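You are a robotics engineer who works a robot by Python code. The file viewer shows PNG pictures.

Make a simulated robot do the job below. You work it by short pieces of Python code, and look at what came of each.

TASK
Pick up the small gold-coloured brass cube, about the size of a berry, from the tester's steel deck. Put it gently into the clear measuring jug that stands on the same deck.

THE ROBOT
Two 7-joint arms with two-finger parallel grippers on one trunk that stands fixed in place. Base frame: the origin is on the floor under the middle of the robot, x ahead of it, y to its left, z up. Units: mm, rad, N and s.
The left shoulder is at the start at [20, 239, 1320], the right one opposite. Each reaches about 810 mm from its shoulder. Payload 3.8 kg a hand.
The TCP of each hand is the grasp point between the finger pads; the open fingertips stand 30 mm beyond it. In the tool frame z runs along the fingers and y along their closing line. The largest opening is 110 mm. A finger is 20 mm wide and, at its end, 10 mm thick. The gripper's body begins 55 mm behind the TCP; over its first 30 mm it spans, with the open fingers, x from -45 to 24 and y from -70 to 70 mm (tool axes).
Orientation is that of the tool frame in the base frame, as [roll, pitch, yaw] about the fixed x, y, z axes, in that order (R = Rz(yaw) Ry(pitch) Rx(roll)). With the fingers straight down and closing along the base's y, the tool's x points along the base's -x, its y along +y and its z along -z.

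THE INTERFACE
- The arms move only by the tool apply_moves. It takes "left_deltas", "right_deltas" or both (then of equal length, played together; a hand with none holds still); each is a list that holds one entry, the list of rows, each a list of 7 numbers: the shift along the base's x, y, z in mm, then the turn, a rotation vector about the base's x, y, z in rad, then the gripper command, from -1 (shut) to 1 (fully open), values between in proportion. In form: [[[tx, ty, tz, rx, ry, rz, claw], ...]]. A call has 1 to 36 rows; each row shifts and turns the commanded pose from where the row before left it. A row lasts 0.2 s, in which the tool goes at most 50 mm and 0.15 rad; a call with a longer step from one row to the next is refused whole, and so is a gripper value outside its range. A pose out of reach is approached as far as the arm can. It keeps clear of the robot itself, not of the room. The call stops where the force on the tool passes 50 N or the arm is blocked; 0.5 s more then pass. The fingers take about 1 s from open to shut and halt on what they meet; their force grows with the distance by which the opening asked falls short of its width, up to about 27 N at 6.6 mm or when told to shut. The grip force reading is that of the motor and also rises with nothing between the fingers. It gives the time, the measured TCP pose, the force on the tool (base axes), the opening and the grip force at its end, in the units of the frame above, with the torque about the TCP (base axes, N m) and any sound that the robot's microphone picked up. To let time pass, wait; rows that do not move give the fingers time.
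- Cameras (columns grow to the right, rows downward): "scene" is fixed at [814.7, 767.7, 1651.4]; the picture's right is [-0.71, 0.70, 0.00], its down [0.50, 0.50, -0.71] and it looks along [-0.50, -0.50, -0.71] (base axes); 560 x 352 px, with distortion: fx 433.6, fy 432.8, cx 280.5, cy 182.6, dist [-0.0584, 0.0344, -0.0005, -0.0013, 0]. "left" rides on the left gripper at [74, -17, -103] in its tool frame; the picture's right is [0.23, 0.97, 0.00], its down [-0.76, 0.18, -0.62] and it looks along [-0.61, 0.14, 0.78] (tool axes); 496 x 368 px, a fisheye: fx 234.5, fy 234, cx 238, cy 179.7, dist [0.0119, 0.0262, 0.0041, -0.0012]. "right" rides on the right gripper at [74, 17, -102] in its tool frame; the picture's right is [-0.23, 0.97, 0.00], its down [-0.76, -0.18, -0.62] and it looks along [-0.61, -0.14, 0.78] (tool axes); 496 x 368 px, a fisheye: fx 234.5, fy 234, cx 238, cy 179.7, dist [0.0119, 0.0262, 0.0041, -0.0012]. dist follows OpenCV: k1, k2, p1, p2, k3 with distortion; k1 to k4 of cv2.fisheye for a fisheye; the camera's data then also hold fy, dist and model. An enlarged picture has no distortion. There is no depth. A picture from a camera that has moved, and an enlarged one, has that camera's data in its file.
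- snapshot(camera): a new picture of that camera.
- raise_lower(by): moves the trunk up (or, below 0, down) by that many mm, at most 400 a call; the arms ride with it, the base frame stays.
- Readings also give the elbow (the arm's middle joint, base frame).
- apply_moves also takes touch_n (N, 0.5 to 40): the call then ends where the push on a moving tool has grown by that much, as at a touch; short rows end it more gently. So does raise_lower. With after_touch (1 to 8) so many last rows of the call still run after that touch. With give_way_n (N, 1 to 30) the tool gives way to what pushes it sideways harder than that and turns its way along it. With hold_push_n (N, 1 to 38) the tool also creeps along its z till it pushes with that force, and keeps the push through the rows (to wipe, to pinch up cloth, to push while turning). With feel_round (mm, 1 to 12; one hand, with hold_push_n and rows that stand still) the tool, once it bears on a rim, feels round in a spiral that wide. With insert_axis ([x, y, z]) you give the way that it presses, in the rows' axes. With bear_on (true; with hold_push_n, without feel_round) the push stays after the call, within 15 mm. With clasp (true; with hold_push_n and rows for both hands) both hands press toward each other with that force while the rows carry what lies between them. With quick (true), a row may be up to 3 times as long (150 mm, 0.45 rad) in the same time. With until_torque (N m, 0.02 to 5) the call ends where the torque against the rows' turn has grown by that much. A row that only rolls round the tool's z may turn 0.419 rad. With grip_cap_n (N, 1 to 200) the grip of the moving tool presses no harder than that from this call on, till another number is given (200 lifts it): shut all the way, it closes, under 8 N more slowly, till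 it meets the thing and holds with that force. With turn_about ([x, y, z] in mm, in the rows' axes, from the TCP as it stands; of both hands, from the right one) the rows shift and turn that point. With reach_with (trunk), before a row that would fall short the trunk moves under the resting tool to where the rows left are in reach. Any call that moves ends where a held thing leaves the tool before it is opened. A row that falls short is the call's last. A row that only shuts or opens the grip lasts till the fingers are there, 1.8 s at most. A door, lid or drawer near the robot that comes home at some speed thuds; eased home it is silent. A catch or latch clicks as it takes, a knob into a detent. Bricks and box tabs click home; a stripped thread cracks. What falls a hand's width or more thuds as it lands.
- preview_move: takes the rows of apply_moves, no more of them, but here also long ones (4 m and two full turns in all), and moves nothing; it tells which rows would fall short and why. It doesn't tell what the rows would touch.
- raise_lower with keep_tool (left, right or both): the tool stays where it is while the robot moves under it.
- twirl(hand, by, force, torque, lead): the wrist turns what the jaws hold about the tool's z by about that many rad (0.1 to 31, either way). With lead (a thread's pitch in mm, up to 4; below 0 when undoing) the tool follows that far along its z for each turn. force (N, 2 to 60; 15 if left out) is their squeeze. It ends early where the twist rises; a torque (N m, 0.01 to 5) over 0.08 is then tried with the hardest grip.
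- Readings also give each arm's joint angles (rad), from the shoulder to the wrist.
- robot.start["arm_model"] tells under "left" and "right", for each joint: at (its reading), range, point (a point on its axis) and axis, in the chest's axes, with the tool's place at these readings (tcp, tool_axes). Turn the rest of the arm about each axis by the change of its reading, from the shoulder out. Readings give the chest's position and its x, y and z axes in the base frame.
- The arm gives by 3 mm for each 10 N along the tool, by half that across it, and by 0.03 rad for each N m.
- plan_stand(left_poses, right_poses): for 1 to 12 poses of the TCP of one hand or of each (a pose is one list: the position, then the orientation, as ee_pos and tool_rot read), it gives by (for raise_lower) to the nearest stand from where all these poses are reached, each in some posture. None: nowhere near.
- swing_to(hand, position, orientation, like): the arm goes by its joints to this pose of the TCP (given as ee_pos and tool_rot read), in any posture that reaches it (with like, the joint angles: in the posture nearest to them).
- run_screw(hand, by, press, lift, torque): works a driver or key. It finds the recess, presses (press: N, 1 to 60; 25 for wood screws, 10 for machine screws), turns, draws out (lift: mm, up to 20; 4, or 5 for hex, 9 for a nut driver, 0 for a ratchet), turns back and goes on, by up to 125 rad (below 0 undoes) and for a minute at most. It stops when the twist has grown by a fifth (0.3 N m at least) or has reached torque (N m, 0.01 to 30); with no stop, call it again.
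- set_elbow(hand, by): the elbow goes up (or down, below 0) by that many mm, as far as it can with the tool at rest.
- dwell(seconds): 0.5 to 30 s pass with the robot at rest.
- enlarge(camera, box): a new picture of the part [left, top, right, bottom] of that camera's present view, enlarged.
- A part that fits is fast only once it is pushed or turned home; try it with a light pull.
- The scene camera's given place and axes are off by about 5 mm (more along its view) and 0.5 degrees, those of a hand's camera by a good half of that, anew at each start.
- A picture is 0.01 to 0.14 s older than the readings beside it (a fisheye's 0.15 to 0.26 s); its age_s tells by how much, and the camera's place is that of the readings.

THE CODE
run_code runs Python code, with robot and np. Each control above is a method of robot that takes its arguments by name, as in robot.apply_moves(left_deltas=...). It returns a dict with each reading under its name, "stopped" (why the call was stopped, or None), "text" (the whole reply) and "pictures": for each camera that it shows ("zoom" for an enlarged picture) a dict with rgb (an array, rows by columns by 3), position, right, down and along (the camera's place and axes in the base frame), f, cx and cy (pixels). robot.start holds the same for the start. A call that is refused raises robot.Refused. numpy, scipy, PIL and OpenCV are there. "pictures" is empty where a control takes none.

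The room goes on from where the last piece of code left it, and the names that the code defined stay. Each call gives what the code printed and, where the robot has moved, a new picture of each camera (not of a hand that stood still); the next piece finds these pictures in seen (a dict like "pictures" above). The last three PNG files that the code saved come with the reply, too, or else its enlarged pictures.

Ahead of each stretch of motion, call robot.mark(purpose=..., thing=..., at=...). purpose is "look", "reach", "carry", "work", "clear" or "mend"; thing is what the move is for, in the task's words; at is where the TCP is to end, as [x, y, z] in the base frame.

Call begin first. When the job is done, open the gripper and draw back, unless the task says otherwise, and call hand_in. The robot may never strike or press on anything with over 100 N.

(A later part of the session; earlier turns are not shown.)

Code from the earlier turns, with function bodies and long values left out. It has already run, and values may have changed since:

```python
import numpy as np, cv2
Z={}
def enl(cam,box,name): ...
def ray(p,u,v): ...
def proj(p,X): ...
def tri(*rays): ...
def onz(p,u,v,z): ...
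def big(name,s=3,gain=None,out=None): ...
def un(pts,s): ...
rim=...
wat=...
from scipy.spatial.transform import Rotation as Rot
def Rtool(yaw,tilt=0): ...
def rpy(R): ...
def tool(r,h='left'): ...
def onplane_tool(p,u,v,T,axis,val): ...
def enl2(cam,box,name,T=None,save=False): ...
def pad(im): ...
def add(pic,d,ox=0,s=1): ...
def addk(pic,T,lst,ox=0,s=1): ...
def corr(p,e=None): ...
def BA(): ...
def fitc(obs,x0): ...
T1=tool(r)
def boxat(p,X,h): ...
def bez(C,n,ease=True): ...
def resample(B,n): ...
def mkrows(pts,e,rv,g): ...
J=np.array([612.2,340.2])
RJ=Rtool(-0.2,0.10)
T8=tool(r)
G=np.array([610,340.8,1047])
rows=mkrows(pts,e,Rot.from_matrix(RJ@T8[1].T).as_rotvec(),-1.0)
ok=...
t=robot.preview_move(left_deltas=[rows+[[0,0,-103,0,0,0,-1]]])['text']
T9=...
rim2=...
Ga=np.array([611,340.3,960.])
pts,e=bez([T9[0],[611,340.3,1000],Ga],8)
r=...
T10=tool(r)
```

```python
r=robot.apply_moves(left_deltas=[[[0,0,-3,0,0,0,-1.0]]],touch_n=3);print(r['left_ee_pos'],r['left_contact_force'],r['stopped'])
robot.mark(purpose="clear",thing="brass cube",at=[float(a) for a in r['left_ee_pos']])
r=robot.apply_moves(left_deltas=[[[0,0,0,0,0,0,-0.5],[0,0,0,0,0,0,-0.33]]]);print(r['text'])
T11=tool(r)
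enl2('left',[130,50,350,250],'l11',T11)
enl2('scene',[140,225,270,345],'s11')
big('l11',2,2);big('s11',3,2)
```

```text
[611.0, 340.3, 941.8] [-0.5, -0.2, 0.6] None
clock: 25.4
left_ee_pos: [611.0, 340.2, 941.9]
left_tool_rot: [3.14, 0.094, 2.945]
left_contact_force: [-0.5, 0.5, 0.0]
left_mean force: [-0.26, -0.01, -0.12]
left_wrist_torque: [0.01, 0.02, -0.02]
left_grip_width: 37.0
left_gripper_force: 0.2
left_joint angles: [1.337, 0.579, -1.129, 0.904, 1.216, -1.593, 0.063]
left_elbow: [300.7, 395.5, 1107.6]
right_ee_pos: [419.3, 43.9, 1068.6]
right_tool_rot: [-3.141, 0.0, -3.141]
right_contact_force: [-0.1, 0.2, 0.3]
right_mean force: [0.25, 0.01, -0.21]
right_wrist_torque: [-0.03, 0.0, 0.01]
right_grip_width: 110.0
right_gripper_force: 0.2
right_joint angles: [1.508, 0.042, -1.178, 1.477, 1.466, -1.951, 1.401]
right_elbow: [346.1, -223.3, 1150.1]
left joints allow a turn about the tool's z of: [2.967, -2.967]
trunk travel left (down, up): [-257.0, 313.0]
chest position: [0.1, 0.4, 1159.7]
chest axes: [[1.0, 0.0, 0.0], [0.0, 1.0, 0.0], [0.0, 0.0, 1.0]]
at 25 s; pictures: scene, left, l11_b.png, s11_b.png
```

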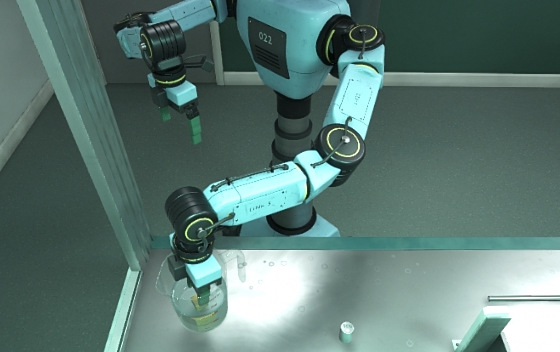

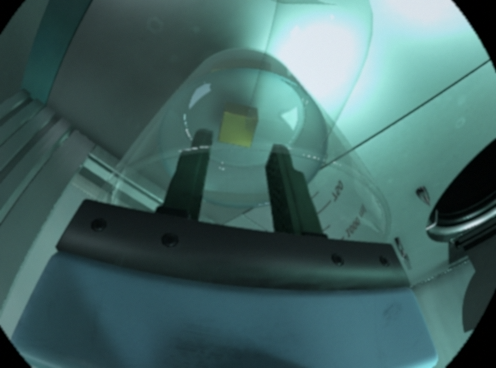

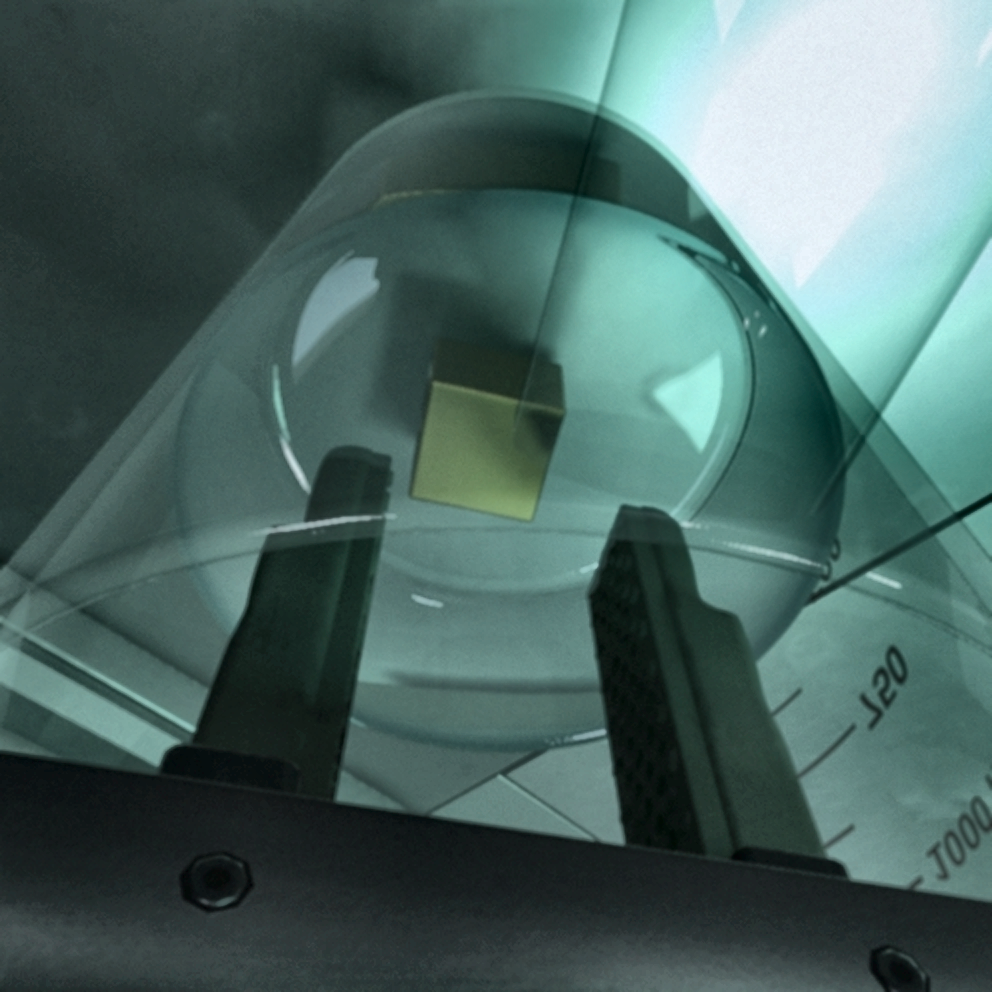

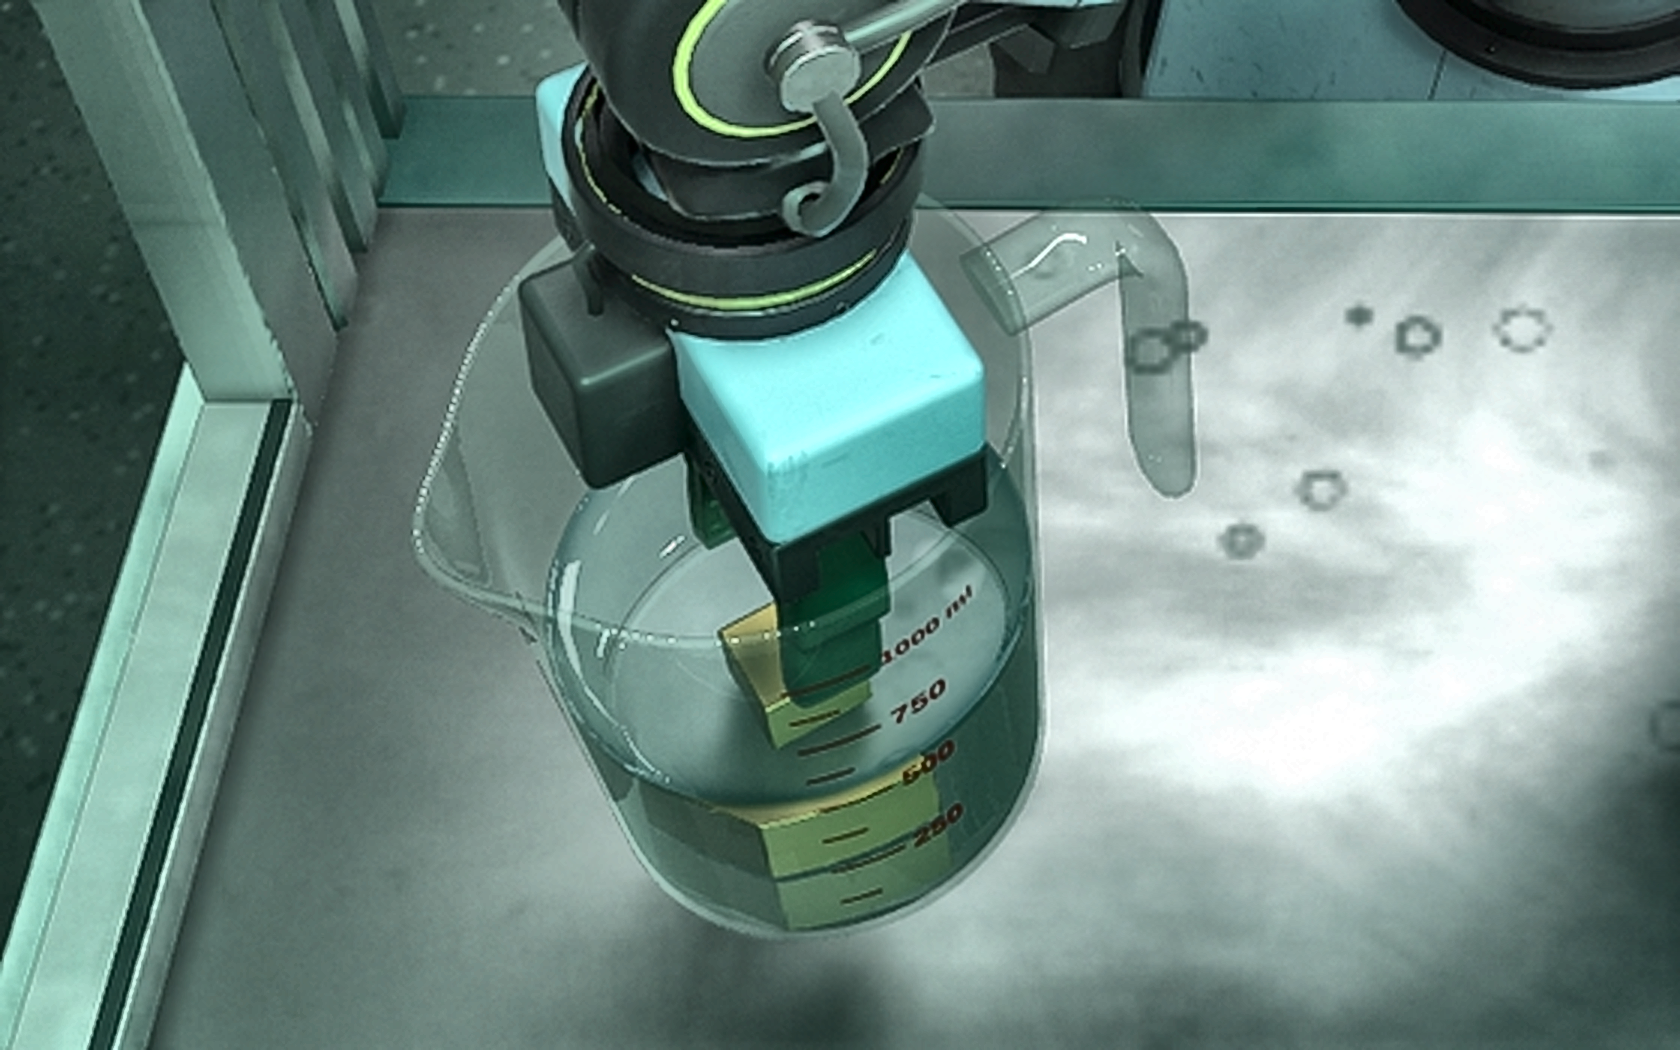

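```python
p0=T11[0];p1=np.array([610,340.3,1040.]);p2=np.array([609,340.5,1105.]);p3=np.array([540,355,1110.])
t=np.linspace(0,1,300)[:,None]
B=np.vstack([p0+(p1-p0)*t,((1-t)**2*p1+2*t*(1-t)*p2+t**2*p3)[1:]])
pts,e=resample(B,12)
g=[1.0 if pts[i][2]>1060 else -0.33 for i in range(12)]
rows=mkrows(pts,e,[0,0,0],g)
tx=robot.preview_move(left_deltas=[rows])['text'];print(tx)
if tx.startswith('every row'):
    robot.mark(purpose="clear",thing="measuring jug",at=[540,355,1110])
    r=robot.apply_moves(left_deltas=[rows]);print(r['text'])
    enl2('scene',[140,230,270,345],'s12');big('s12',3)
```

```text
every row is in reach
clock: 28.3
left_ee_pos: [538.2, 357.0, 1110.3]
left_tool_rot: [3.138, 0.099, 2.946]
left_contact_force: [-0.1, 0.0, 0.0]
left_wrist_torque: [-0.01, 0.0, 0.01]
left_grip_width: 109.7
left_gripper_force: 0.1
left_joint angles: [1.644, 0.813, -1.222, 1.274, 1.47, -1.873, 0.25]
left_elbow: [258.1, 455.8, 1185.9]
right_ee_pos: [419.3, 43.9, 1068.9]
right_tool_rot: [-3.141, 0.0, -3.141]
right_contact_force: [0.6, -0.4, 0.4]
right_wrist_torque: [0.02, -0.04, 0.01]
right_grip_width: 110.0
right_gripper_force: 0.1
right_joint angles: [1.511, 0.042, -1.176, 1.475, 1.468, -1.955, 1.401]
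right_elbow: [342.7, -223.3, 1149.4]
left joints allow a turn about the tool's z of: [3.142, -2.793]
trunk travel left (down, up): [-257.0, 313.0]
chest position: [1.2, 0.4, 1159.7]
chest axes: [[1.0, 0.0, 0.0], [0.0, 1.0, 0.0], [0.0, 0.0, 1.0]]
at 28 s; pictures: scene, left, s12_b.png
```

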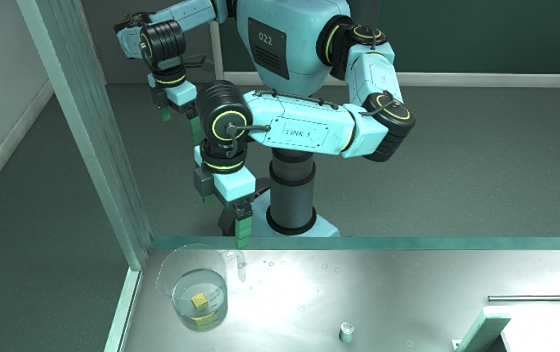

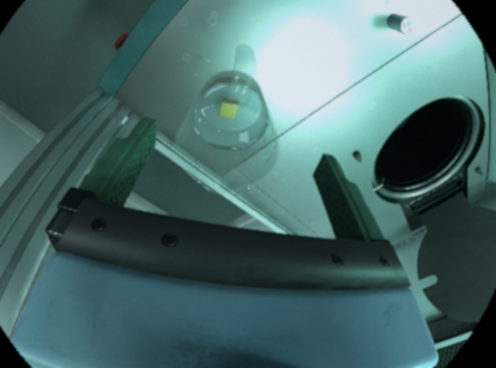

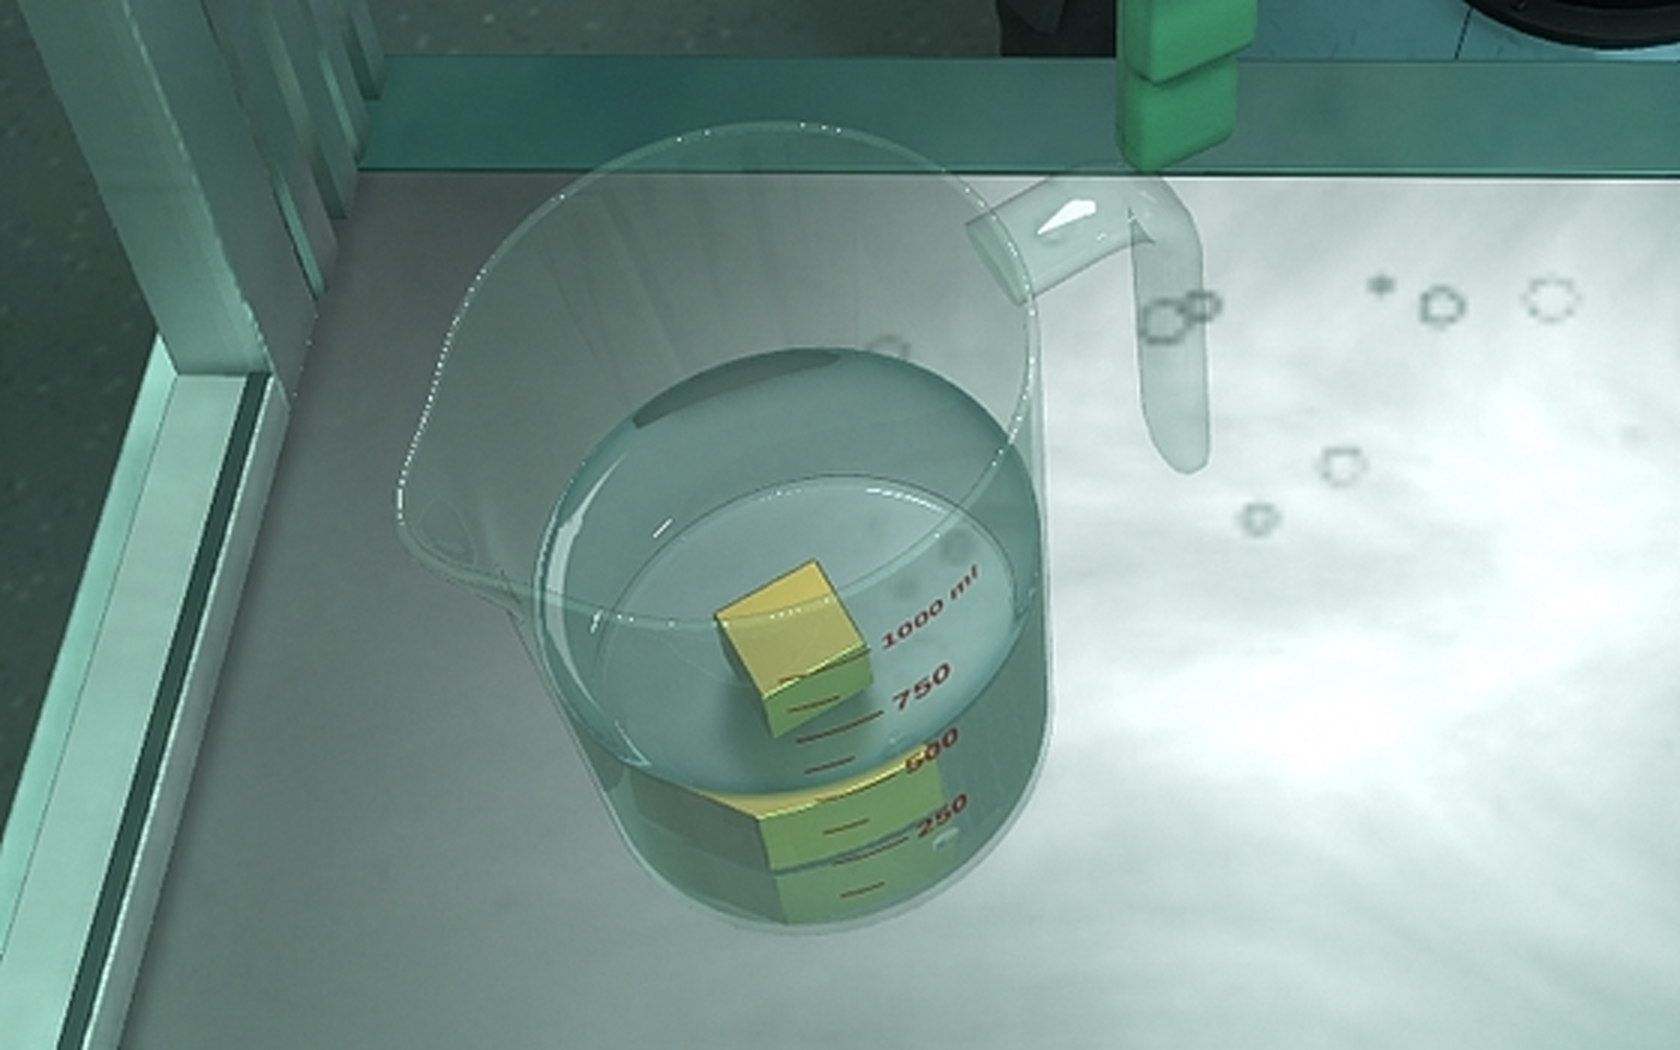

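Request:
hand_in()

```text
Handed in.
```

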